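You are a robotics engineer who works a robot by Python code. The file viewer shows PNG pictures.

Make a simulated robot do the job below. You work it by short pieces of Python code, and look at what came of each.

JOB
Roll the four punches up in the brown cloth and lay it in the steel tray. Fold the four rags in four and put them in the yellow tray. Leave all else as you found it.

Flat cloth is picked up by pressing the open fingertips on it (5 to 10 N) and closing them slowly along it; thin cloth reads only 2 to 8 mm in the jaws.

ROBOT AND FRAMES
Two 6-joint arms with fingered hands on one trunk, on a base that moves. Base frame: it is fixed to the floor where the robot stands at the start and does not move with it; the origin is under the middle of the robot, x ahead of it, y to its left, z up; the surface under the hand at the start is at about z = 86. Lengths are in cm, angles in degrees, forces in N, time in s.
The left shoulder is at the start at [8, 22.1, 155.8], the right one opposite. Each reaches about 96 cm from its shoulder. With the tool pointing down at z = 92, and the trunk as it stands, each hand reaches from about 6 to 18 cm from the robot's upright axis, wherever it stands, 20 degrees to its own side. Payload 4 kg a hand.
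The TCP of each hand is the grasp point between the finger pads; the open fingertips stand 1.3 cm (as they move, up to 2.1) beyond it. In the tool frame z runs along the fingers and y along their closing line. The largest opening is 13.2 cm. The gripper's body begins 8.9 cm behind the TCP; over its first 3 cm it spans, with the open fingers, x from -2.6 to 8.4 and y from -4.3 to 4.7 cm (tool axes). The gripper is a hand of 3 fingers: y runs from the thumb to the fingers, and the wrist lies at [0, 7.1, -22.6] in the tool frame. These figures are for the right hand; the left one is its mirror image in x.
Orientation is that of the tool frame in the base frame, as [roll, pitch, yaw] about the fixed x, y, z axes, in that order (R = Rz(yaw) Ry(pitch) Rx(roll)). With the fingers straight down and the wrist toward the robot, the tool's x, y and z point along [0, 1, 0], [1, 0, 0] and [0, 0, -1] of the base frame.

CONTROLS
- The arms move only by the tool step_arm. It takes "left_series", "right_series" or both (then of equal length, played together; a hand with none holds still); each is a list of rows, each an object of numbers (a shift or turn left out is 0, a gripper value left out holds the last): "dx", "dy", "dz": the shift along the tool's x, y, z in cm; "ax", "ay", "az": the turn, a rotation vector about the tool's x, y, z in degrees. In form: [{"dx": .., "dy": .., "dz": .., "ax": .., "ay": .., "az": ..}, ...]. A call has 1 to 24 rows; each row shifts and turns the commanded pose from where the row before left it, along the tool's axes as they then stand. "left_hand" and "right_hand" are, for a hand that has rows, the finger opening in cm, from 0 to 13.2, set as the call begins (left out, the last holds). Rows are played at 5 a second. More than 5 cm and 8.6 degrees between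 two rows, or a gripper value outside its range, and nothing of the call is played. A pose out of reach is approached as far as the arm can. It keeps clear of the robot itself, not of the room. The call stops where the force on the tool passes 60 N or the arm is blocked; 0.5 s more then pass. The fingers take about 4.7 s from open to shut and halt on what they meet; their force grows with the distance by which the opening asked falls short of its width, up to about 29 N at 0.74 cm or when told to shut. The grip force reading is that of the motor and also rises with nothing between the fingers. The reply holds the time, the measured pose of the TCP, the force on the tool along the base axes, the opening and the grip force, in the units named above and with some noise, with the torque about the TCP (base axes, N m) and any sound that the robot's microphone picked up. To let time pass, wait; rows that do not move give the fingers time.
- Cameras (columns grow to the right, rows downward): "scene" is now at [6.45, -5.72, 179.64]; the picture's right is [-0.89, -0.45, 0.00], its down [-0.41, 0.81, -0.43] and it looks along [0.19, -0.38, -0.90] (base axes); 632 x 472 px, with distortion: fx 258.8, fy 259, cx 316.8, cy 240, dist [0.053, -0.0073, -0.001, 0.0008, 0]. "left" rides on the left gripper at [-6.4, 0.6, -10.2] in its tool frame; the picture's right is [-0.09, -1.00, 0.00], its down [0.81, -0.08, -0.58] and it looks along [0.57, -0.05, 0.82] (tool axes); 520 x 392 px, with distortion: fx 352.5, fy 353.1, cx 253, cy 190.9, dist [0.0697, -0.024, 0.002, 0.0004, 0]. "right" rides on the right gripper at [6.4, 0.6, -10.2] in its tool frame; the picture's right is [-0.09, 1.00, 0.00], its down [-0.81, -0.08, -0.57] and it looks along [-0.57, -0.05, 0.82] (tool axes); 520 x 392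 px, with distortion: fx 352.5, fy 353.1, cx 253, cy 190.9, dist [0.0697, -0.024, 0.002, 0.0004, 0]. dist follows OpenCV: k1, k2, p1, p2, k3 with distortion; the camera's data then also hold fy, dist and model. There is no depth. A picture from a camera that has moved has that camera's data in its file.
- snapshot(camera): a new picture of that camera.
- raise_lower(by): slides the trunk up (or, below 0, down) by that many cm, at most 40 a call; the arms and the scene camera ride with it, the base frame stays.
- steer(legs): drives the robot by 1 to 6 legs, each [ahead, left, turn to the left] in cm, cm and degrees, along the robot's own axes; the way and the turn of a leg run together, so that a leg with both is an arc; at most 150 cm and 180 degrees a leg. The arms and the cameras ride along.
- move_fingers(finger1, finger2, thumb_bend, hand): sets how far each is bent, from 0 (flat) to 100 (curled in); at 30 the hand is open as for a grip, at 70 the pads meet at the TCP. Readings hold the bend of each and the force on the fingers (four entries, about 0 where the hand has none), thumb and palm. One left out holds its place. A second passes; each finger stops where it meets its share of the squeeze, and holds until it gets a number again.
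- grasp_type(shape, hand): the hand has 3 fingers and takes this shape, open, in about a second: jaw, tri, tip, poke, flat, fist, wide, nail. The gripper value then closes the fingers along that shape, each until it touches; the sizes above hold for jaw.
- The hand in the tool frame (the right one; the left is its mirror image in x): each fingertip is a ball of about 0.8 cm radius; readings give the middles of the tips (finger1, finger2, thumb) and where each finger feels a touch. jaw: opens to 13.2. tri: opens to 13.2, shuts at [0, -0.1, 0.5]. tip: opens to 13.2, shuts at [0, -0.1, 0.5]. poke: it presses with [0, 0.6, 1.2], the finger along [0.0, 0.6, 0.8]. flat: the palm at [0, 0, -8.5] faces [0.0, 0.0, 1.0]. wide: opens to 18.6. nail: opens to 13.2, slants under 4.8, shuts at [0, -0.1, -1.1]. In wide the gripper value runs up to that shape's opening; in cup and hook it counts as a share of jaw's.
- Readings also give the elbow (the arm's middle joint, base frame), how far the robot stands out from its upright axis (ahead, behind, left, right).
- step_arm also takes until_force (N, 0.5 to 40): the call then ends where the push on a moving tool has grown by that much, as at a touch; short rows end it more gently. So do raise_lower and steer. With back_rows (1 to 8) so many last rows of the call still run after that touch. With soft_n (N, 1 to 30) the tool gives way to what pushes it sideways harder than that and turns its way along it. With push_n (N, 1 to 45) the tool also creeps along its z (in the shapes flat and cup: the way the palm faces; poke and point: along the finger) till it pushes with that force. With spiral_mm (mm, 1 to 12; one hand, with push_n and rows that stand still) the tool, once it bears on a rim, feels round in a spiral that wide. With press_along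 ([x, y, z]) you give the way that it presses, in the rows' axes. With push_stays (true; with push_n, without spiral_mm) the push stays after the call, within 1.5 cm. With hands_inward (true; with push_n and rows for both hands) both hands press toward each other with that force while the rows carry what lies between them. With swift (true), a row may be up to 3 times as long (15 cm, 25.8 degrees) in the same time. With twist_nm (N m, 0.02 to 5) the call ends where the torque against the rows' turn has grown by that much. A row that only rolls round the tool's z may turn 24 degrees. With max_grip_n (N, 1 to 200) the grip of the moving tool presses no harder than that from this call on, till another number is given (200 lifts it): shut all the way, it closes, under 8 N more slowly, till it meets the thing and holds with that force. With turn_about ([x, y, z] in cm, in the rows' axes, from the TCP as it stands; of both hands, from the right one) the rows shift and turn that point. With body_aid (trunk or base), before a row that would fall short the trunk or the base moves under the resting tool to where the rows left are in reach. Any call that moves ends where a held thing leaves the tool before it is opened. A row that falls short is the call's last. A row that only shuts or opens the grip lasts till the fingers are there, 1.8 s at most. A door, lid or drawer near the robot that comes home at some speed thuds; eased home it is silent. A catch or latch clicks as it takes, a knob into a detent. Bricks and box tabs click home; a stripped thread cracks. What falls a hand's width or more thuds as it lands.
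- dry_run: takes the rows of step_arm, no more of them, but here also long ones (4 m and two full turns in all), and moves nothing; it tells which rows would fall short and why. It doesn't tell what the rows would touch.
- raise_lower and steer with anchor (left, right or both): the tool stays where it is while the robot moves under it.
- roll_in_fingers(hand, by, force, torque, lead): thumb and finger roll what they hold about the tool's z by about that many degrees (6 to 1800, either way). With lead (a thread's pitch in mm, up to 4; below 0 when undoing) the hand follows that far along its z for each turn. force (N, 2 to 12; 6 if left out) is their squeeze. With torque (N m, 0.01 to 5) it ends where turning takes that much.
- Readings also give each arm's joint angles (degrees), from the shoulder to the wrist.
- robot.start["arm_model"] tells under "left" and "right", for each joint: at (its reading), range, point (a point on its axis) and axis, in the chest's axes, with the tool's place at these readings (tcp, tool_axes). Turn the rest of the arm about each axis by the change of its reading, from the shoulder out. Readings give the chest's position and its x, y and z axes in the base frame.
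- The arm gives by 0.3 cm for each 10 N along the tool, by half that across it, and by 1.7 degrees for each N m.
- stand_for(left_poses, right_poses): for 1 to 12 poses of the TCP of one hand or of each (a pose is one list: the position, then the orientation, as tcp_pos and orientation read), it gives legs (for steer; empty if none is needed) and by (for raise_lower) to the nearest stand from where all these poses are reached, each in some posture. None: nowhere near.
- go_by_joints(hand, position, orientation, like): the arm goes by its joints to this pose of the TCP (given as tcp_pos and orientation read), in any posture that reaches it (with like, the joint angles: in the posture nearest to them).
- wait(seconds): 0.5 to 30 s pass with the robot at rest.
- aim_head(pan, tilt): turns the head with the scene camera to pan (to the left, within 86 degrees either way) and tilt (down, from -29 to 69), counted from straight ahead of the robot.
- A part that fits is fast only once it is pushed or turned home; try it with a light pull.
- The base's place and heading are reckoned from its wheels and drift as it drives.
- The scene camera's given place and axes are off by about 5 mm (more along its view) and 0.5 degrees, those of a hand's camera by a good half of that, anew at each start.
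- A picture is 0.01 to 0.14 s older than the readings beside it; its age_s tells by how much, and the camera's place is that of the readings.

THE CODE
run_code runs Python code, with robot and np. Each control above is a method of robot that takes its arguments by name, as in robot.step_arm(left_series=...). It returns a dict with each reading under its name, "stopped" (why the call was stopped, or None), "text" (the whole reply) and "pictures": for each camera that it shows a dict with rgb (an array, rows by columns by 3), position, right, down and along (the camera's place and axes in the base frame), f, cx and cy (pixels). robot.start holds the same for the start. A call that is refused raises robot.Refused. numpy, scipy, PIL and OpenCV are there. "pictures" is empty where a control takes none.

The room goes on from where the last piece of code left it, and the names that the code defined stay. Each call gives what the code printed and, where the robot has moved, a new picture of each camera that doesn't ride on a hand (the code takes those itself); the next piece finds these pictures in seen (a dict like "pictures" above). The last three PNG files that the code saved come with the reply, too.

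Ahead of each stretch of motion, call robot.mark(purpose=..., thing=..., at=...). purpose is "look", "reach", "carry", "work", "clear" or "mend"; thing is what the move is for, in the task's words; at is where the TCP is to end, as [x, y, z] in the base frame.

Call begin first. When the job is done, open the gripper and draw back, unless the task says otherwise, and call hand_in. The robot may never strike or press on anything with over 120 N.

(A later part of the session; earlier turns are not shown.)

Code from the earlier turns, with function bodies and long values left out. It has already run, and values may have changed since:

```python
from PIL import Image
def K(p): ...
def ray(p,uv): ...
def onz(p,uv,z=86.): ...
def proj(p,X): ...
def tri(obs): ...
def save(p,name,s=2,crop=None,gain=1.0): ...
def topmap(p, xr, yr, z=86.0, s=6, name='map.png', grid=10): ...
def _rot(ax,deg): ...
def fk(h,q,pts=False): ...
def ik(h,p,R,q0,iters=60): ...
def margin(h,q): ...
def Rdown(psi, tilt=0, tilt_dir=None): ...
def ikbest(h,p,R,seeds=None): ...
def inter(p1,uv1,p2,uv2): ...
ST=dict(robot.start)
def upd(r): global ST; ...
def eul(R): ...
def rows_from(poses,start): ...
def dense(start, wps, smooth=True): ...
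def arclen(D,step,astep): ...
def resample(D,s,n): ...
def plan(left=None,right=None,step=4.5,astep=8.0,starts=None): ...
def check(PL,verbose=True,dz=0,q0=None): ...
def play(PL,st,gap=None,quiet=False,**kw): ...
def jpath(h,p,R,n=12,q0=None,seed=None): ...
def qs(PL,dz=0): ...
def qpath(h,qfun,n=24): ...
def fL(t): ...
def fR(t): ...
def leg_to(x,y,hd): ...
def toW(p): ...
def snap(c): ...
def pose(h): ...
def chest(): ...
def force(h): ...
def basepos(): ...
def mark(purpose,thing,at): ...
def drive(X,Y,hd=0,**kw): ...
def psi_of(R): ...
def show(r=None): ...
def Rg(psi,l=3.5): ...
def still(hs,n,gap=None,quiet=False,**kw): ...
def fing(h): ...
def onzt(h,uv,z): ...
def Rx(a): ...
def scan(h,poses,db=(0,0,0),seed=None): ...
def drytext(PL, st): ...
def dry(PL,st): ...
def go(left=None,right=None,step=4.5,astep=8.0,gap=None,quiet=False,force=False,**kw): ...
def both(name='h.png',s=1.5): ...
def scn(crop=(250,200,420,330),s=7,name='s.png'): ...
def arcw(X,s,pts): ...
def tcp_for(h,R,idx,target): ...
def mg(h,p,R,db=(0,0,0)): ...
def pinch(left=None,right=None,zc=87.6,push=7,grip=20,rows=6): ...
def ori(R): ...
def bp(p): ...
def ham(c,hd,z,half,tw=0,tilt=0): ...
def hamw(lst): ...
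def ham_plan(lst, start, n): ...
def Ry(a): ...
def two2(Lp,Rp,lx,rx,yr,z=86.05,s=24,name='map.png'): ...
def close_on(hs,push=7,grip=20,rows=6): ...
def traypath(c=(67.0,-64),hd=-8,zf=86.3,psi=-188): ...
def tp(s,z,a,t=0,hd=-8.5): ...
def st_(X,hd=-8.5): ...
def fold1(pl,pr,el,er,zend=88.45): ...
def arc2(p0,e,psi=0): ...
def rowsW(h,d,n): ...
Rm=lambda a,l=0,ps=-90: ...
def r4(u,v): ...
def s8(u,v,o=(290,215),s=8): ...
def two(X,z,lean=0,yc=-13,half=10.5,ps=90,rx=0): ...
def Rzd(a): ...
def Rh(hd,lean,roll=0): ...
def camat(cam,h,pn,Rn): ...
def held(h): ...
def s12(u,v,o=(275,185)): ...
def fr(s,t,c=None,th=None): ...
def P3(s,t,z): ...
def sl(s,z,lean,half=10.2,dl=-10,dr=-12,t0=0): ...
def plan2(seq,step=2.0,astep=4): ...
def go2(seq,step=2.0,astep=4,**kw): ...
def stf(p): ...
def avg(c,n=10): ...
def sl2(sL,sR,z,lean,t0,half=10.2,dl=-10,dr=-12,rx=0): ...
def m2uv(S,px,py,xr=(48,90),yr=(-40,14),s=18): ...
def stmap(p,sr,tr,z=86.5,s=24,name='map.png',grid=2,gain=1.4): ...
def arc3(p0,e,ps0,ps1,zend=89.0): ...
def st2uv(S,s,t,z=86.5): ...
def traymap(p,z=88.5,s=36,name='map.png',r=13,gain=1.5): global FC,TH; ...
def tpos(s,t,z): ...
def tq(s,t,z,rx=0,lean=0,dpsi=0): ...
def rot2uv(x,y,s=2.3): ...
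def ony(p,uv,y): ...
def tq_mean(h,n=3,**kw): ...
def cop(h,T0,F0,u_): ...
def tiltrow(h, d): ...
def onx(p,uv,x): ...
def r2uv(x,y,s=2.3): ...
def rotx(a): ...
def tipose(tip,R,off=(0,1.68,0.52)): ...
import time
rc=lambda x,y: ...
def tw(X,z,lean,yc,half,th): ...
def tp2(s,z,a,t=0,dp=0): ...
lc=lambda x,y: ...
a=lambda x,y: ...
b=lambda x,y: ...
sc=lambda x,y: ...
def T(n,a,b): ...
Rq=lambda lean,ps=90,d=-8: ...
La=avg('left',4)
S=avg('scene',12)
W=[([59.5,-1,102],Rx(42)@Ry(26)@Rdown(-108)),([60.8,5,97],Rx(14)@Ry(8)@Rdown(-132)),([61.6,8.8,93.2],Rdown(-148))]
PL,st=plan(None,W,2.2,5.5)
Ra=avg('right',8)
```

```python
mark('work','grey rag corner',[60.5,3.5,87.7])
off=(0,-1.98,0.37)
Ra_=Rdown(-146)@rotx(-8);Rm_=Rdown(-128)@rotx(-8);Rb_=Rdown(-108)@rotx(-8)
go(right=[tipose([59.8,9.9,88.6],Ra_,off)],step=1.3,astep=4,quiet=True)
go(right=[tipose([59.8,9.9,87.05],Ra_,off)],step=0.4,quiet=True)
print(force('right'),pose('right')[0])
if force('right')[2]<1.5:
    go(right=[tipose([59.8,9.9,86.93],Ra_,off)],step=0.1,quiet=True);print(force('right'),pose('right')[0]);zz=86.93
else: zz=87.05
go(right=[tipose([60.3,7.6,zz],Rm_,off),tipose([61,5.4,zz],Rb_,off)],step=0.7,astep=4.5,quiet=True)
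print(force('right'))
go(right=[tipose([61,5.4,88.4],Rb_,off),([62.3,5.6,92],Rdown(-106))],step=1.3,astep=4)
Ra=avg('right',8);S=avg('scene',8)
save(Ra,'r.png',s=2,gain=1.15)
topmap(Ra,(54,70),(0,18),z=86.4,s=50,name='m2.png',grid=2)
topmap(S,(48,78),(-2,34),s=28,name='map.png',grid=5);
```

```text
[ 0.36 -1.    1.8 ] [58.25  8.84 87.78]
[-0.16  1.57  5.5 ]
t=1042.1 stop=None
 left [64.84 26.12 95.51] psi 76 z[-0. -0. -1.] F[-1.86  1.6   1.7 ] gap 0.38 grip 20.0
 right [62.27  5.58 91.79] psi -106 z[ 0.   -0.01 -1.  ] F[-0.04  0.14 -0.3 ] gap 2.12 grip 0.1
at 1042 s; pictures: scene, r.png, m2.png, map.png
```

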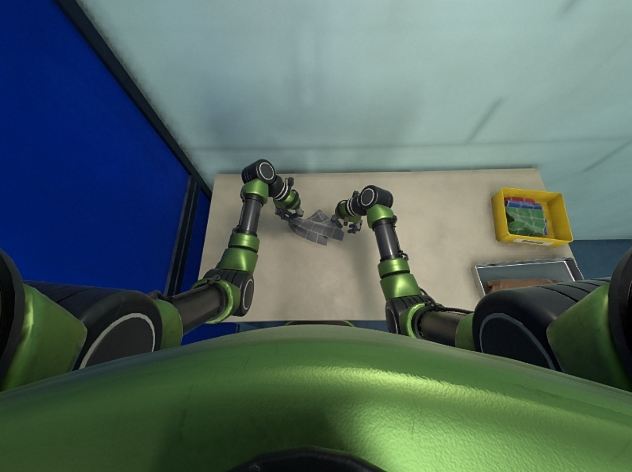

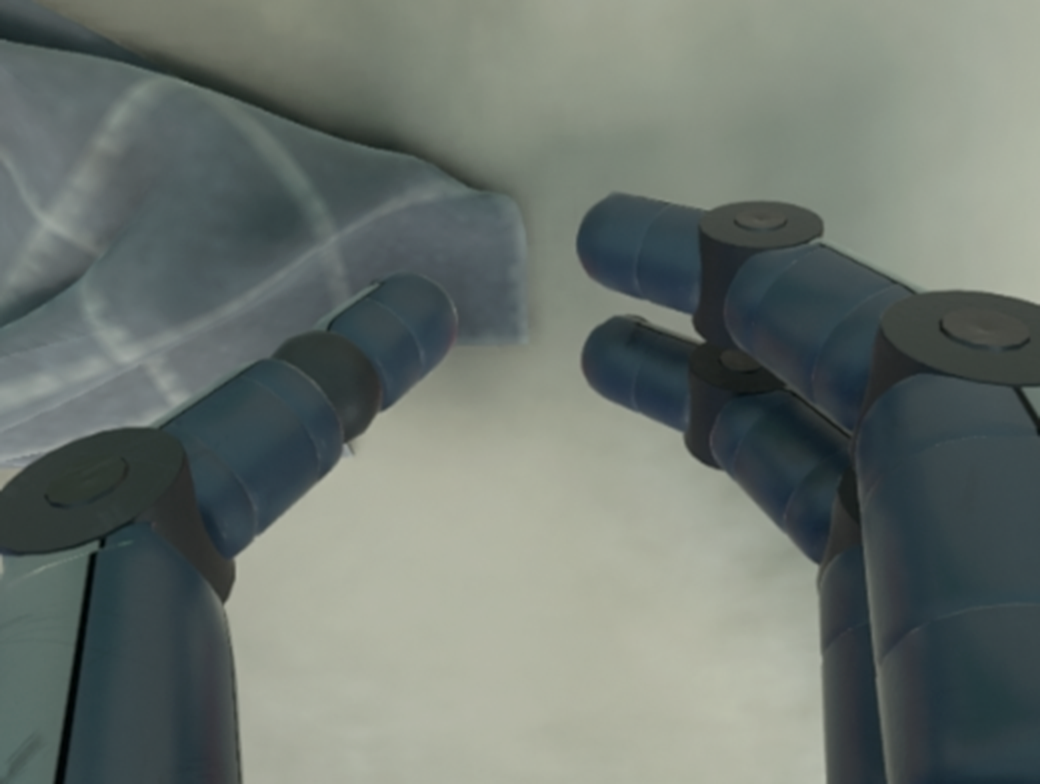

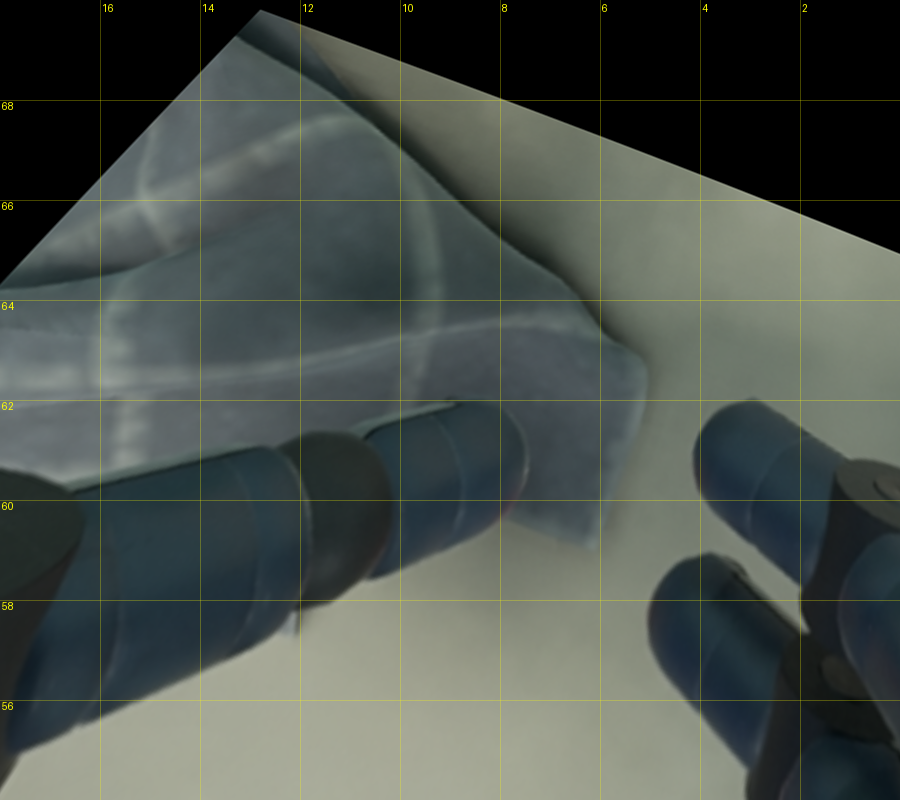

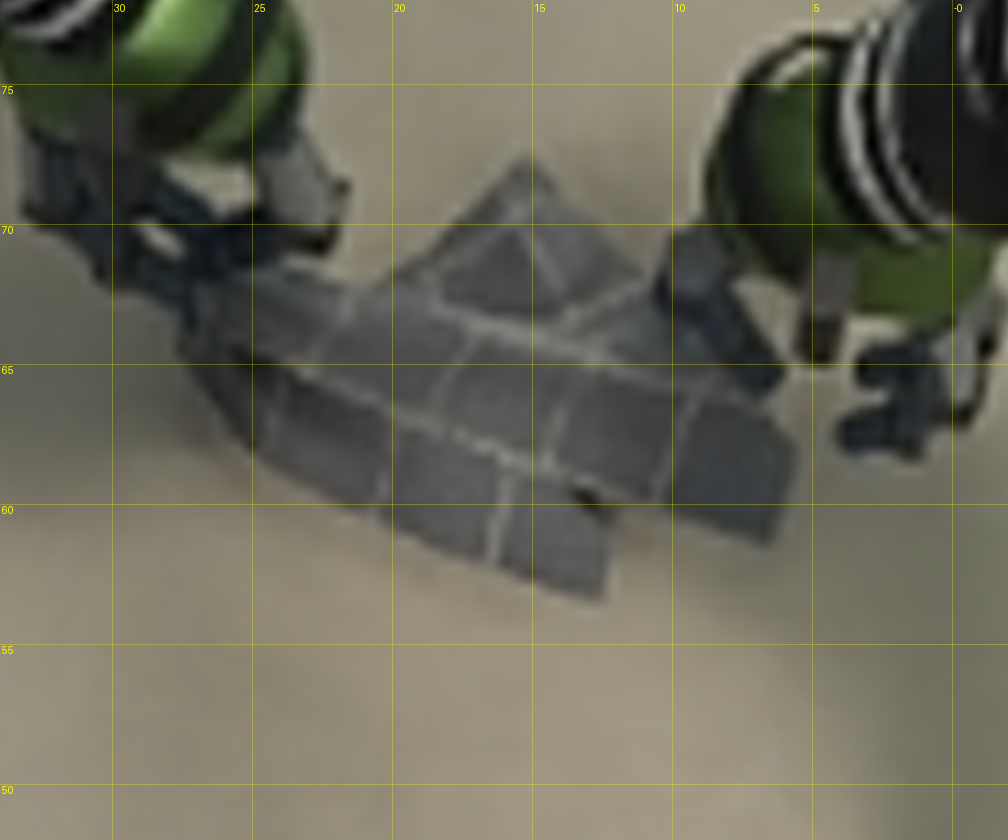

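```python
mark('reach','grey rag corner',[61.25,8.05,87.6])
Rp=Rdown(-107)
go(left=[([64.7,25.4,93.6],Rdown(76))],right=[([61.25,8.05,89.3],Rp)],step=1.1,astep=4,quiet=True)
pinch(right=([61.25,8.05],Rp))
print(held('right'))
mark('work','grey rag',[61,6.3,93])
go(right=[([61.2,7.7,90],Rp),([61,6.5,93],Rdown(-103))],step=1.3)
print(held('right'),held('left'));fing('right')
La=avg('left',3);Ra=avg('right',3);save(np.hstack([La['rgb'],Ra['rgb']]),'h.png',s=1.7,gain=1.15)
```

```text
pressed {'right': (array([61.27,  8.14, 87.53]), array([-1.35, -0.17,  7.7 ]))}
t=1050.7 stop=None
 left [64.68 25.37 93.62] psi 76 z[-0. -0. -1.] F[-1.47  1.27  1.7 ] gap 0.38 grip 19.8
 right [61.32  8.15 87.51] psi -107 z[ 0.  0. -1.] F[ 0.8  -0.21  5.5 ] gap 0.00 grip 19.9
1.5
t=1052.4 stop=None
 left [64.68 25.34 93.62] psi 76 z[-0. -0. -1.] F[-1.81 -0.37  2.5 ] gap 0.38 grip 19.5
 right [60.9   6.48 92.74] psi -103 z[ 0. -0. -1.] F[ 0.24  1.47 -0.5 ] gap 0.00 grip 20.0
1.42 1.03
right forces [0.0, 0.0, 0.0, 0.0, 0.0, 0.1] tips [[1.17, 0.46, 0.5], [-1.2, 0.54, 0.51], [0.1, -0.92, 0.38]] bend [72.0, 71.0, 71.0] touch [None, None, [-0.27, -0.92, 1.6]]
at 1052 s; pictures: scene, h.png
```

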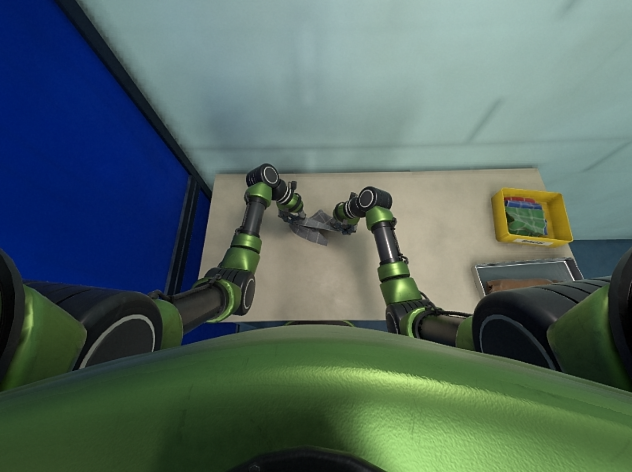

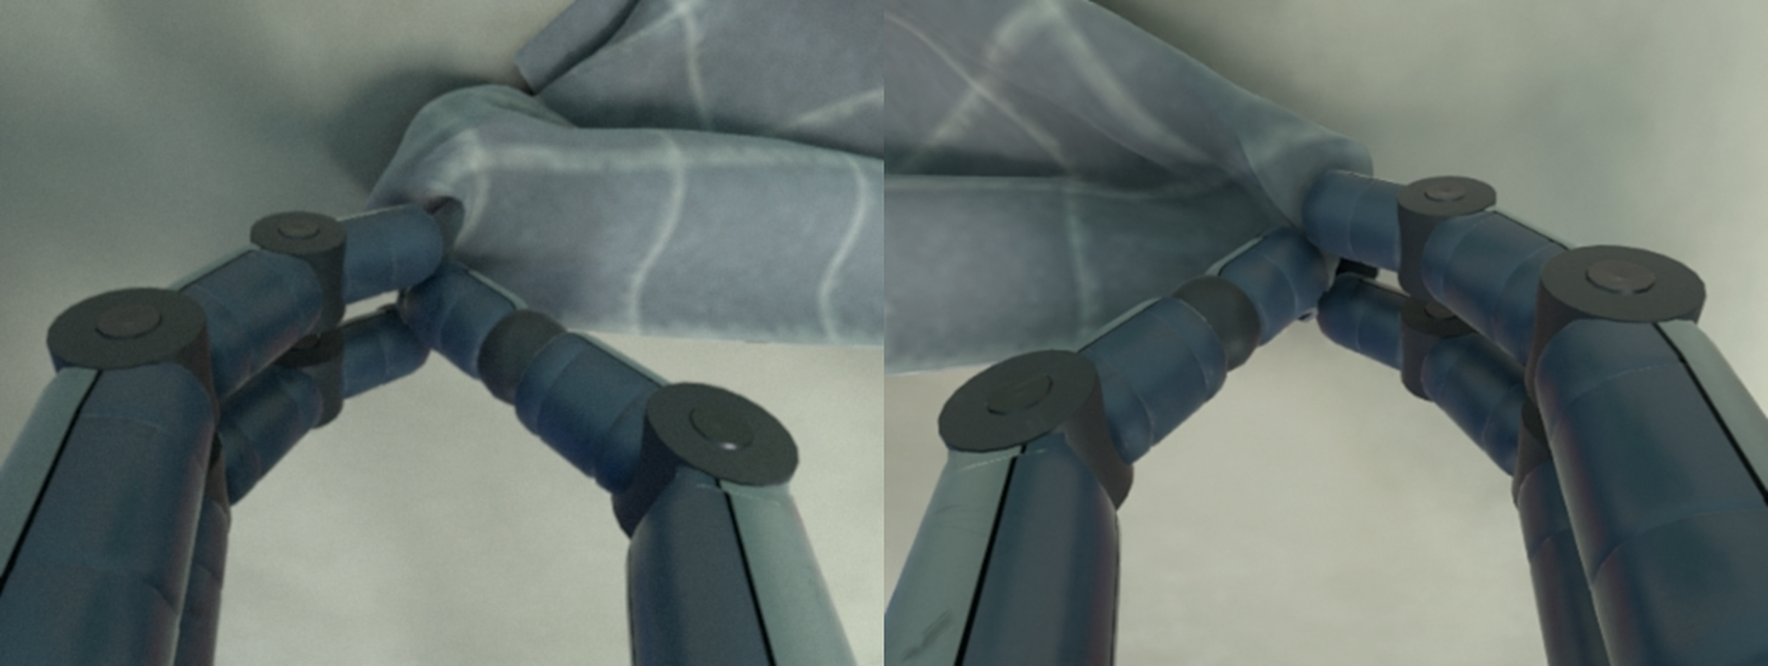

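```python
H=9.1
mark('work','grey rag',[57,14,115.5])
seq=[tw(62.5,97,3,15.7,H,-10),tw(60.5,106,14,15,H,-5),tw(57,115.5,25,14,H,0)]
PL,st=plan2(seq,2.0,4);print(drytext(PL,st));check(PL)
go2(seq,2.0,4)
print(held('right'),held('left'))
time.sleep(1.5)
La=avg('left',4);Ra=avg('right',4);S=avg('scene',10);save(np.hstack([La['rgb'],Ra['rgb']]),'h.png',s=1.7,gain=1.15)
uvS=proj(S,[[60,14,103]])[0];x0,y0=int(uvS[0])-55,int(uvS[1])-55
save(S,'s.png',s=9,crop=(x0,y0,x0+110,y0+110),gain=1.3)
```

```text
every row is in reach
left rows 13 min margin 13 err 0.00 maxjump 5 end q [-16.  -7.   0. 134.  32. -92. 108.]
right rows 13 min margin 12 err 0.00 maxjump 4 end q [ -8.  -8.   0. 135.  37. -95. 103.]
t=1055.7 stop=None
 left [ 57.05  23.1  115.52] psi 90 z[ 0.42  0.   -0.91] F[-1.92  2.32  1.1 ] gap 0.38 grip 20.3
 right [ 57.18   4.89 115.44] psi -90 z[ 0.41  0.   -0.91] F[-0.02  0.58 -1.5 ] gap 0.00 grip 19.8
1.35 1.03
at 1058 s; pictures: scene, h.png, s.png
```

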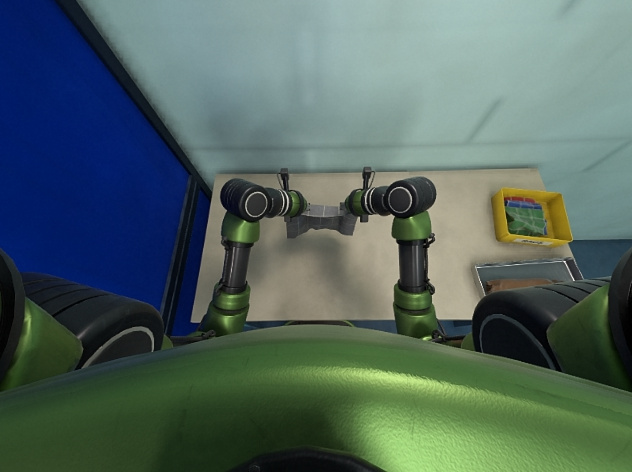

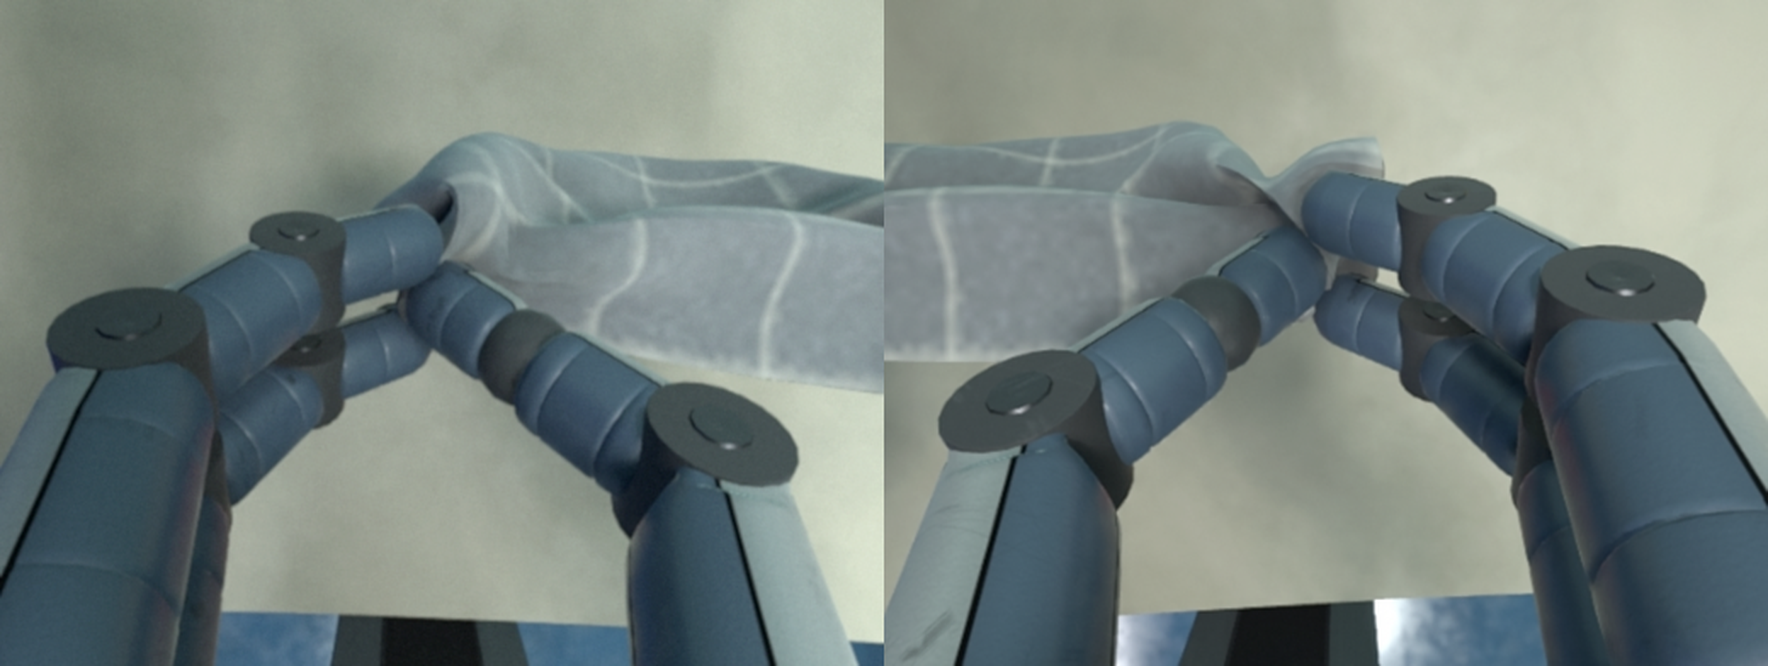

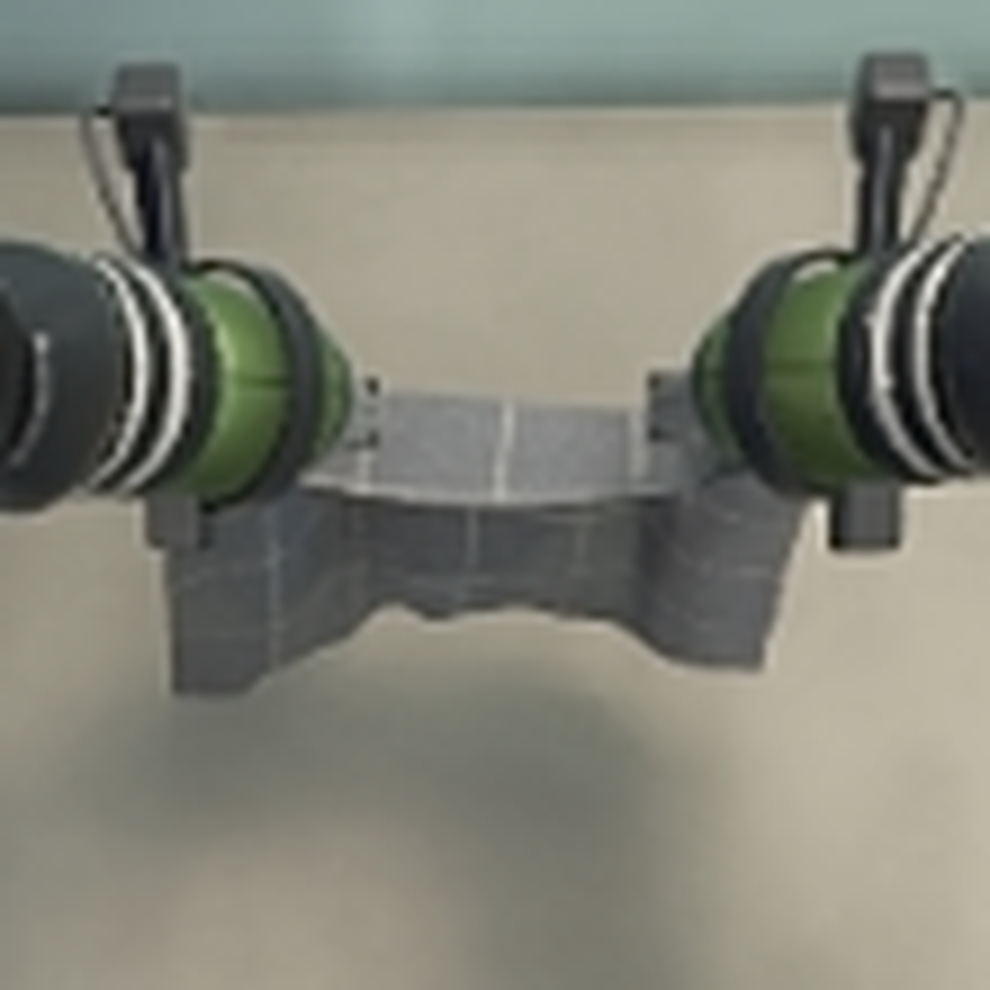

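```python
mark('work','grey rag',[69.5,13,101])
seq=[tw(53.5,112.6,24,13.6,H,0),tw(55.5,109.7,19,13.4,H,0),tw(60.5,106.9,13,13.2,H,0),tw(65.5,103.9,8,13,H,0),tw(69.5,101,5,13,H,0)]
PL,st=plan2(seq,1.5,4);print(drytext(PL,st));check(PL)
go2(seq,1.5,4)
print(held('right'),held('left'))
La=avg('left',4);Ra=avg('right',4);S=avg('scene',8);save(np.hstack([La['rgb'],Ra['rgb']]),'h.png',s=1.7,gain=1.15)
topmap(S,(48,83),(-9,35),s=22,name='map.png',grid=5)
a=topmap(La,(52,74),(11,31),z=86.15,s=36,name=None,grid=2);b=topmap(Ra,(52,74),(-5,15),z=86.15,s=36,name=None,grid=2)
Image.fromarray(np.hstack([np.array(a),np.array(b)])).save('m2.png')
```

```text
every row is in reach
left rows 17 min margin 11 err 0.02 maxjump 5 end q [-11.  17.   0.  83.  38. -87. 101.]
right rows 17 min margin 10 err 0.02 maxjump 4 end q [ -3.  15.   0.  85.  40. -92.  96.]
t=1061.6 stop=None
 left [ 69.46  22.09 100.94] psi 90 z[ 0.09  0.   -1.  ] F[-1.52  1.18  1.  ] gap 0.38 grip 20.2
 right [ 69.63   3.83 101.14] psi -90 z[ 0.09 -0.   -1.  ] F[-0.23  0.82 -0.5 ] gap 0.00 grip 20.0
1.35 1.03
at 1062 s; pictures: scene, h.png, map.png, m2.png
```

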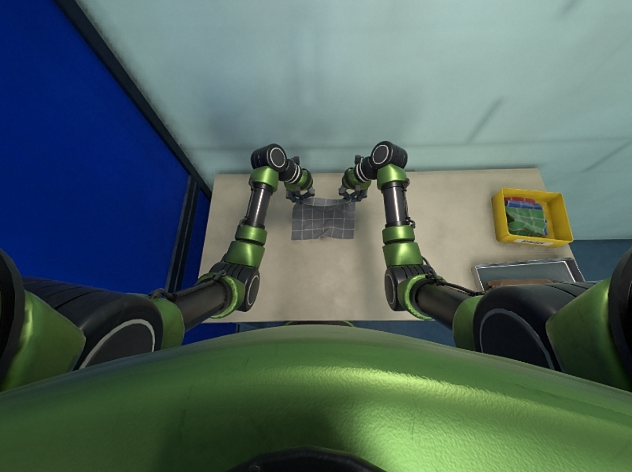

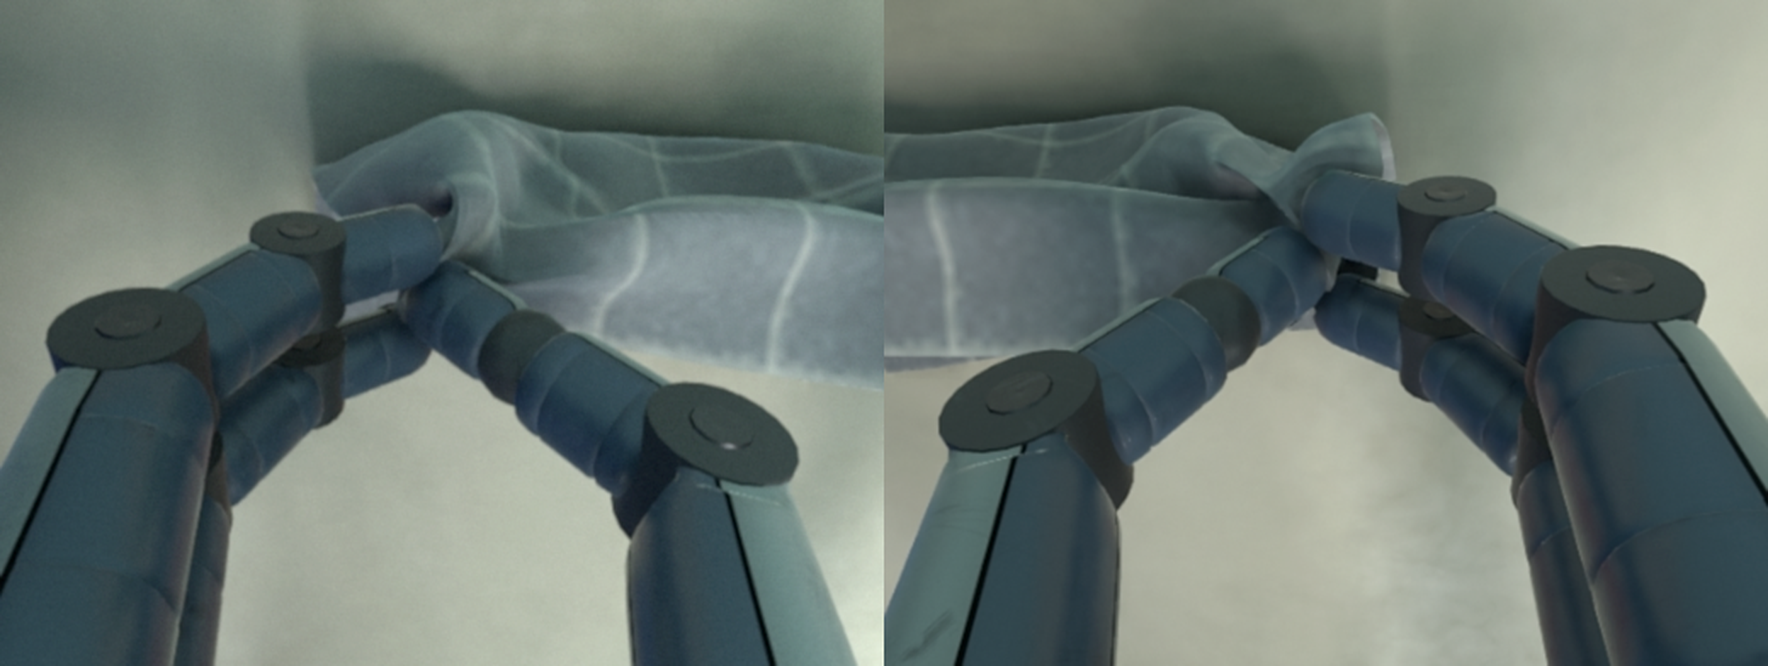

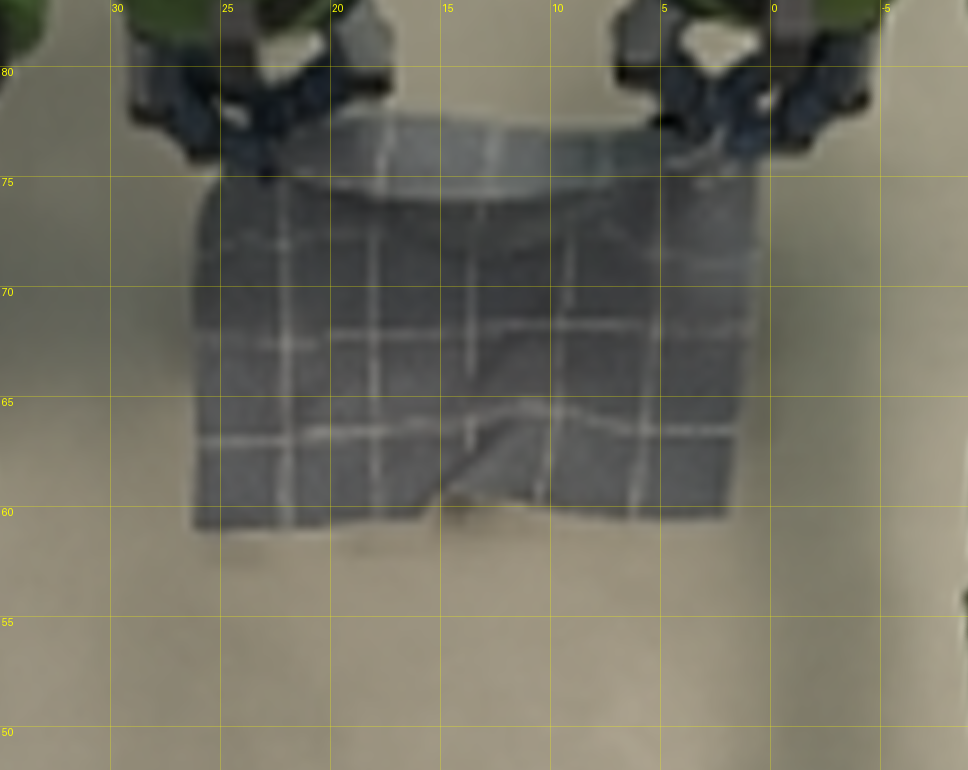

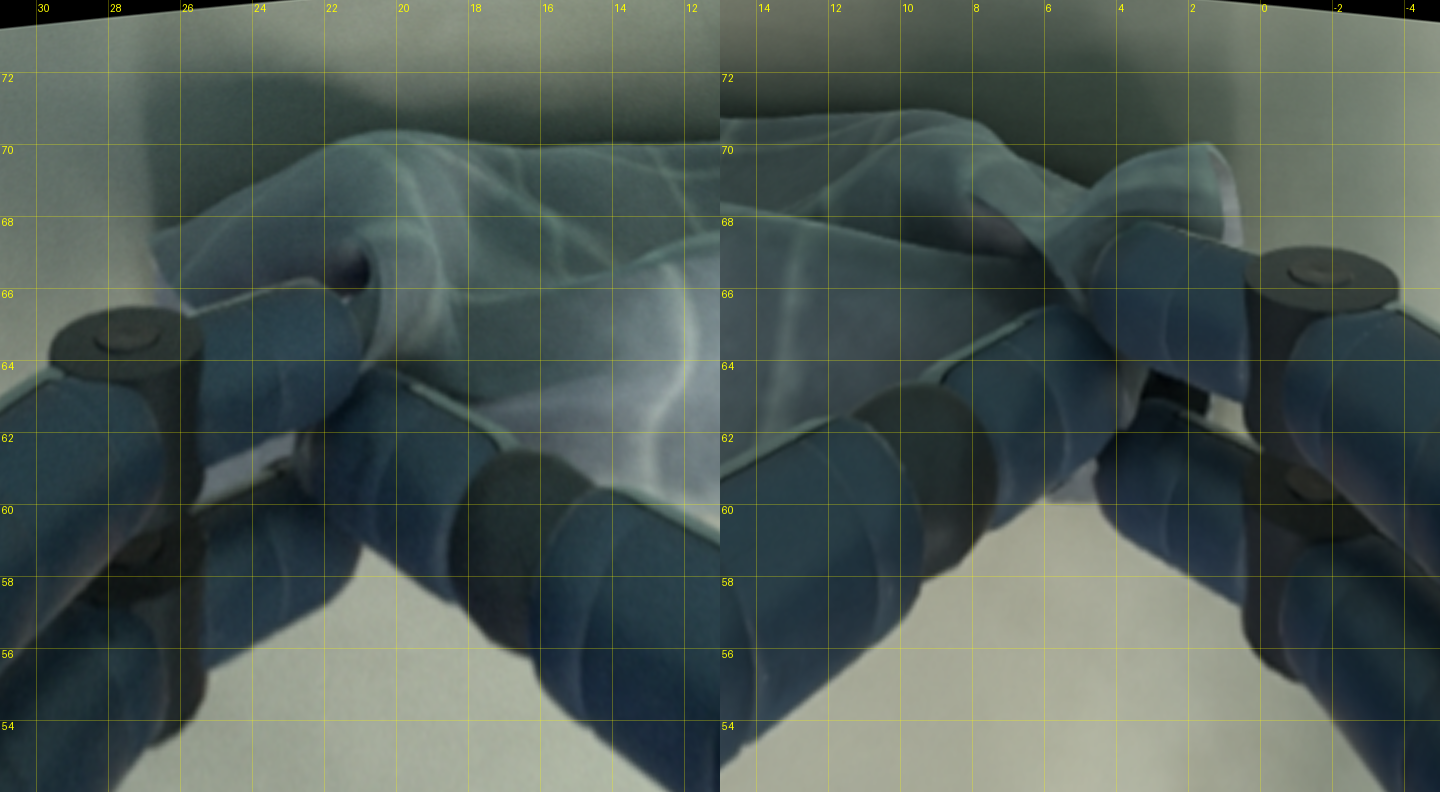

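```python
mark('work','grey rag',[61.8,13.4,88.8])
seq=[tw(71.6,98.2,4,13.1,H,0),tw(70.2,96.2,0,13.2,H,0),tw(67,93.9,-3,13.3,H,0.5),tw(64,91.3,-4,13.4,H,0.5),tw(61.8,88.9,-3,13.4,H,0.5)]
PL,st=plan2(seq,1.2,3);print(drytext(PL,st));check(PL)
go2(seq,1.2,3)
La=avg('left',4);Ra=avg('right',4);S=avg('scene',8);save(np.hstack([La['rgb'],Ra['rgb']]),'h.png',s=1.7,gain=1.15)
topmap(S,(48,83),(-9,35),s=22,name='map.png',grid=5);
```

```text
every row is in reach
left rows 15 min margin 29 err 0.02 maxjump 6 end q [-11.  10.   0.  72.  40. -79.  96.]
right rows 15 min margin 24 err 0.02 maxjump 6 end q [ -4.   9.   0.  73.  40. -84.  90.]
t=1065.3 stop=None
 left [61.64 22.43 89.01] psi 90 z[-0.06 -0.   -1.  ] F[-0.89  1.29  1.5 ] gap 0.38 grip 19.8
 right [61.85  4.33 88.93] psi -90 z[-0.05  0.   -1.  ] F[ 0.56  0.6  -0.3 ] gap 0.00 grip 19.9
at 1065 s; pictures: scene, h.png, map.png
```

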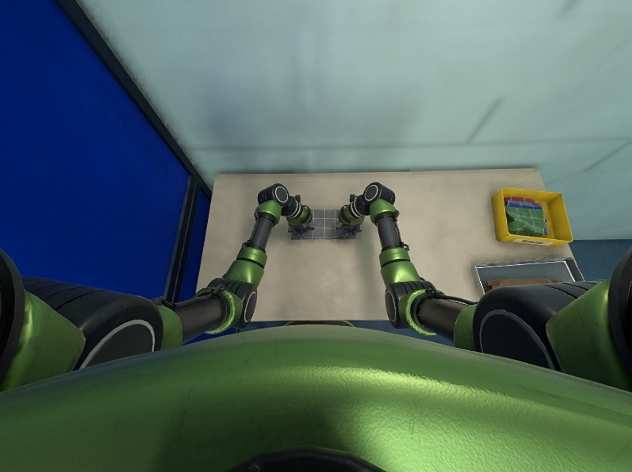

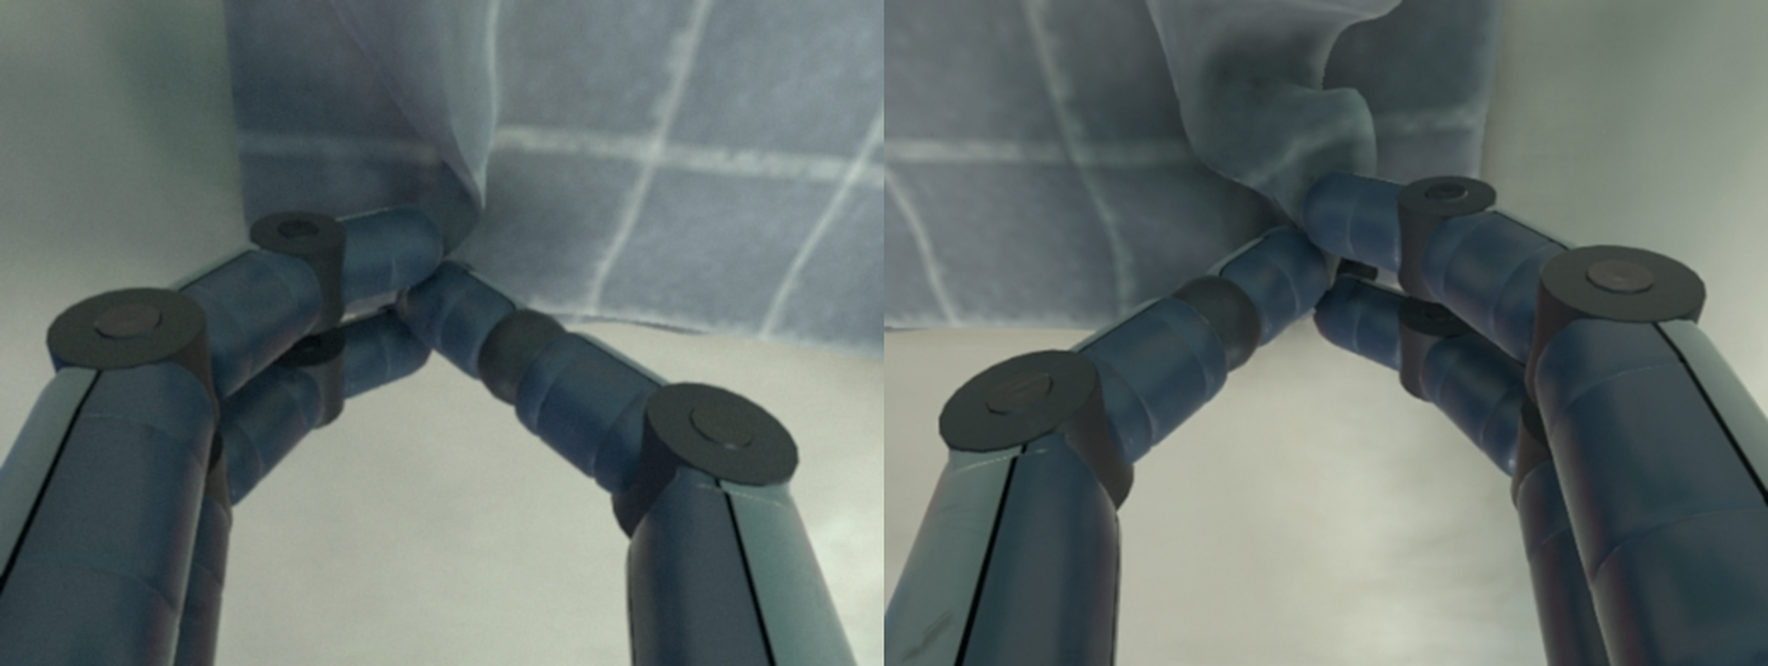

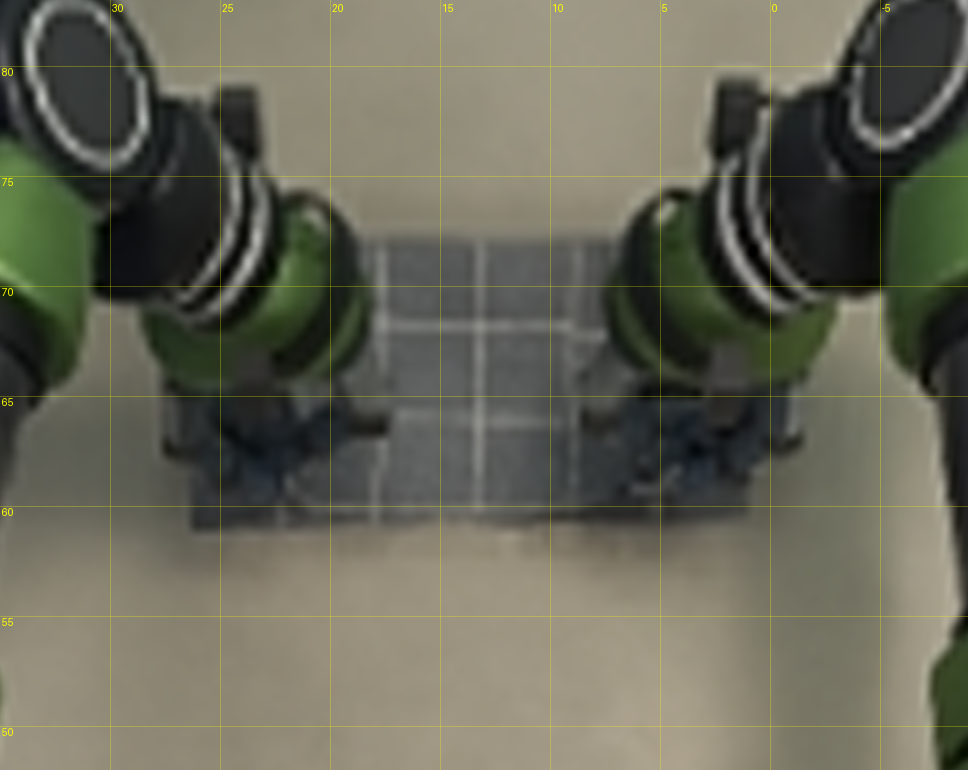

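```python
mark('clear','grey rag',[65,3,93.5])
RL=Rdown(90);RR=Rdown(-90)
go(left=[([61.7,22.9,89.2],RL)],right=[([61.85,3.85,89.2],RR)],step=0.09,astep=0.6,gap={'left':3.4,'right':3.4},quiet=True)
print(ST['left_finger_gap'],ST['right_finger_gap'])
go(left=[([62.2,23.8,90.5],RL),([66.5,24.5,94.5],Rdown(90,6,0))],right=[([62.3,3,90.5],RR),([66.5,2.5,94.5],Rdown(-90,6,0))],step=1.3,astep=3)
La=avg('left',6);Ra=avg('right',6);S=avg('scene',8);save(np.hstack([La['rgb'],Ra['rgb']]),'h.png',s=1.7,gain=1.15)
topmap(S,(48,83),(-9,35),s=22,name='map.png',grid=5)
a=topmap(La,(56,76),(14,31),z=86.5,s=42,name=None,grid=2);b=topmap(Ra,(56,76),(-4,13),z=86.5,s=42,name=None,grid=2)
Image.fromarray(np.hstack([np.array(a),np.array(b)])).save('m2.png')
```

```text
3.36 3.6
t=1068.7 stop=None
 left [66.51 24.5  94.54] psi 90 z[ 0.1   0.   -0.99] F[-1.48  1.05  1.3 ] gap 3.36 grip 0.1
 right [66.47  2.46 94.51] psi -90 z[ 0.1  -0.   -0.99] F[-0.39  0.33 -0.9 ] gap 3.60 grip 0.0
at 1069 s; pictures: scene, h.png, map.png, m2.png
```

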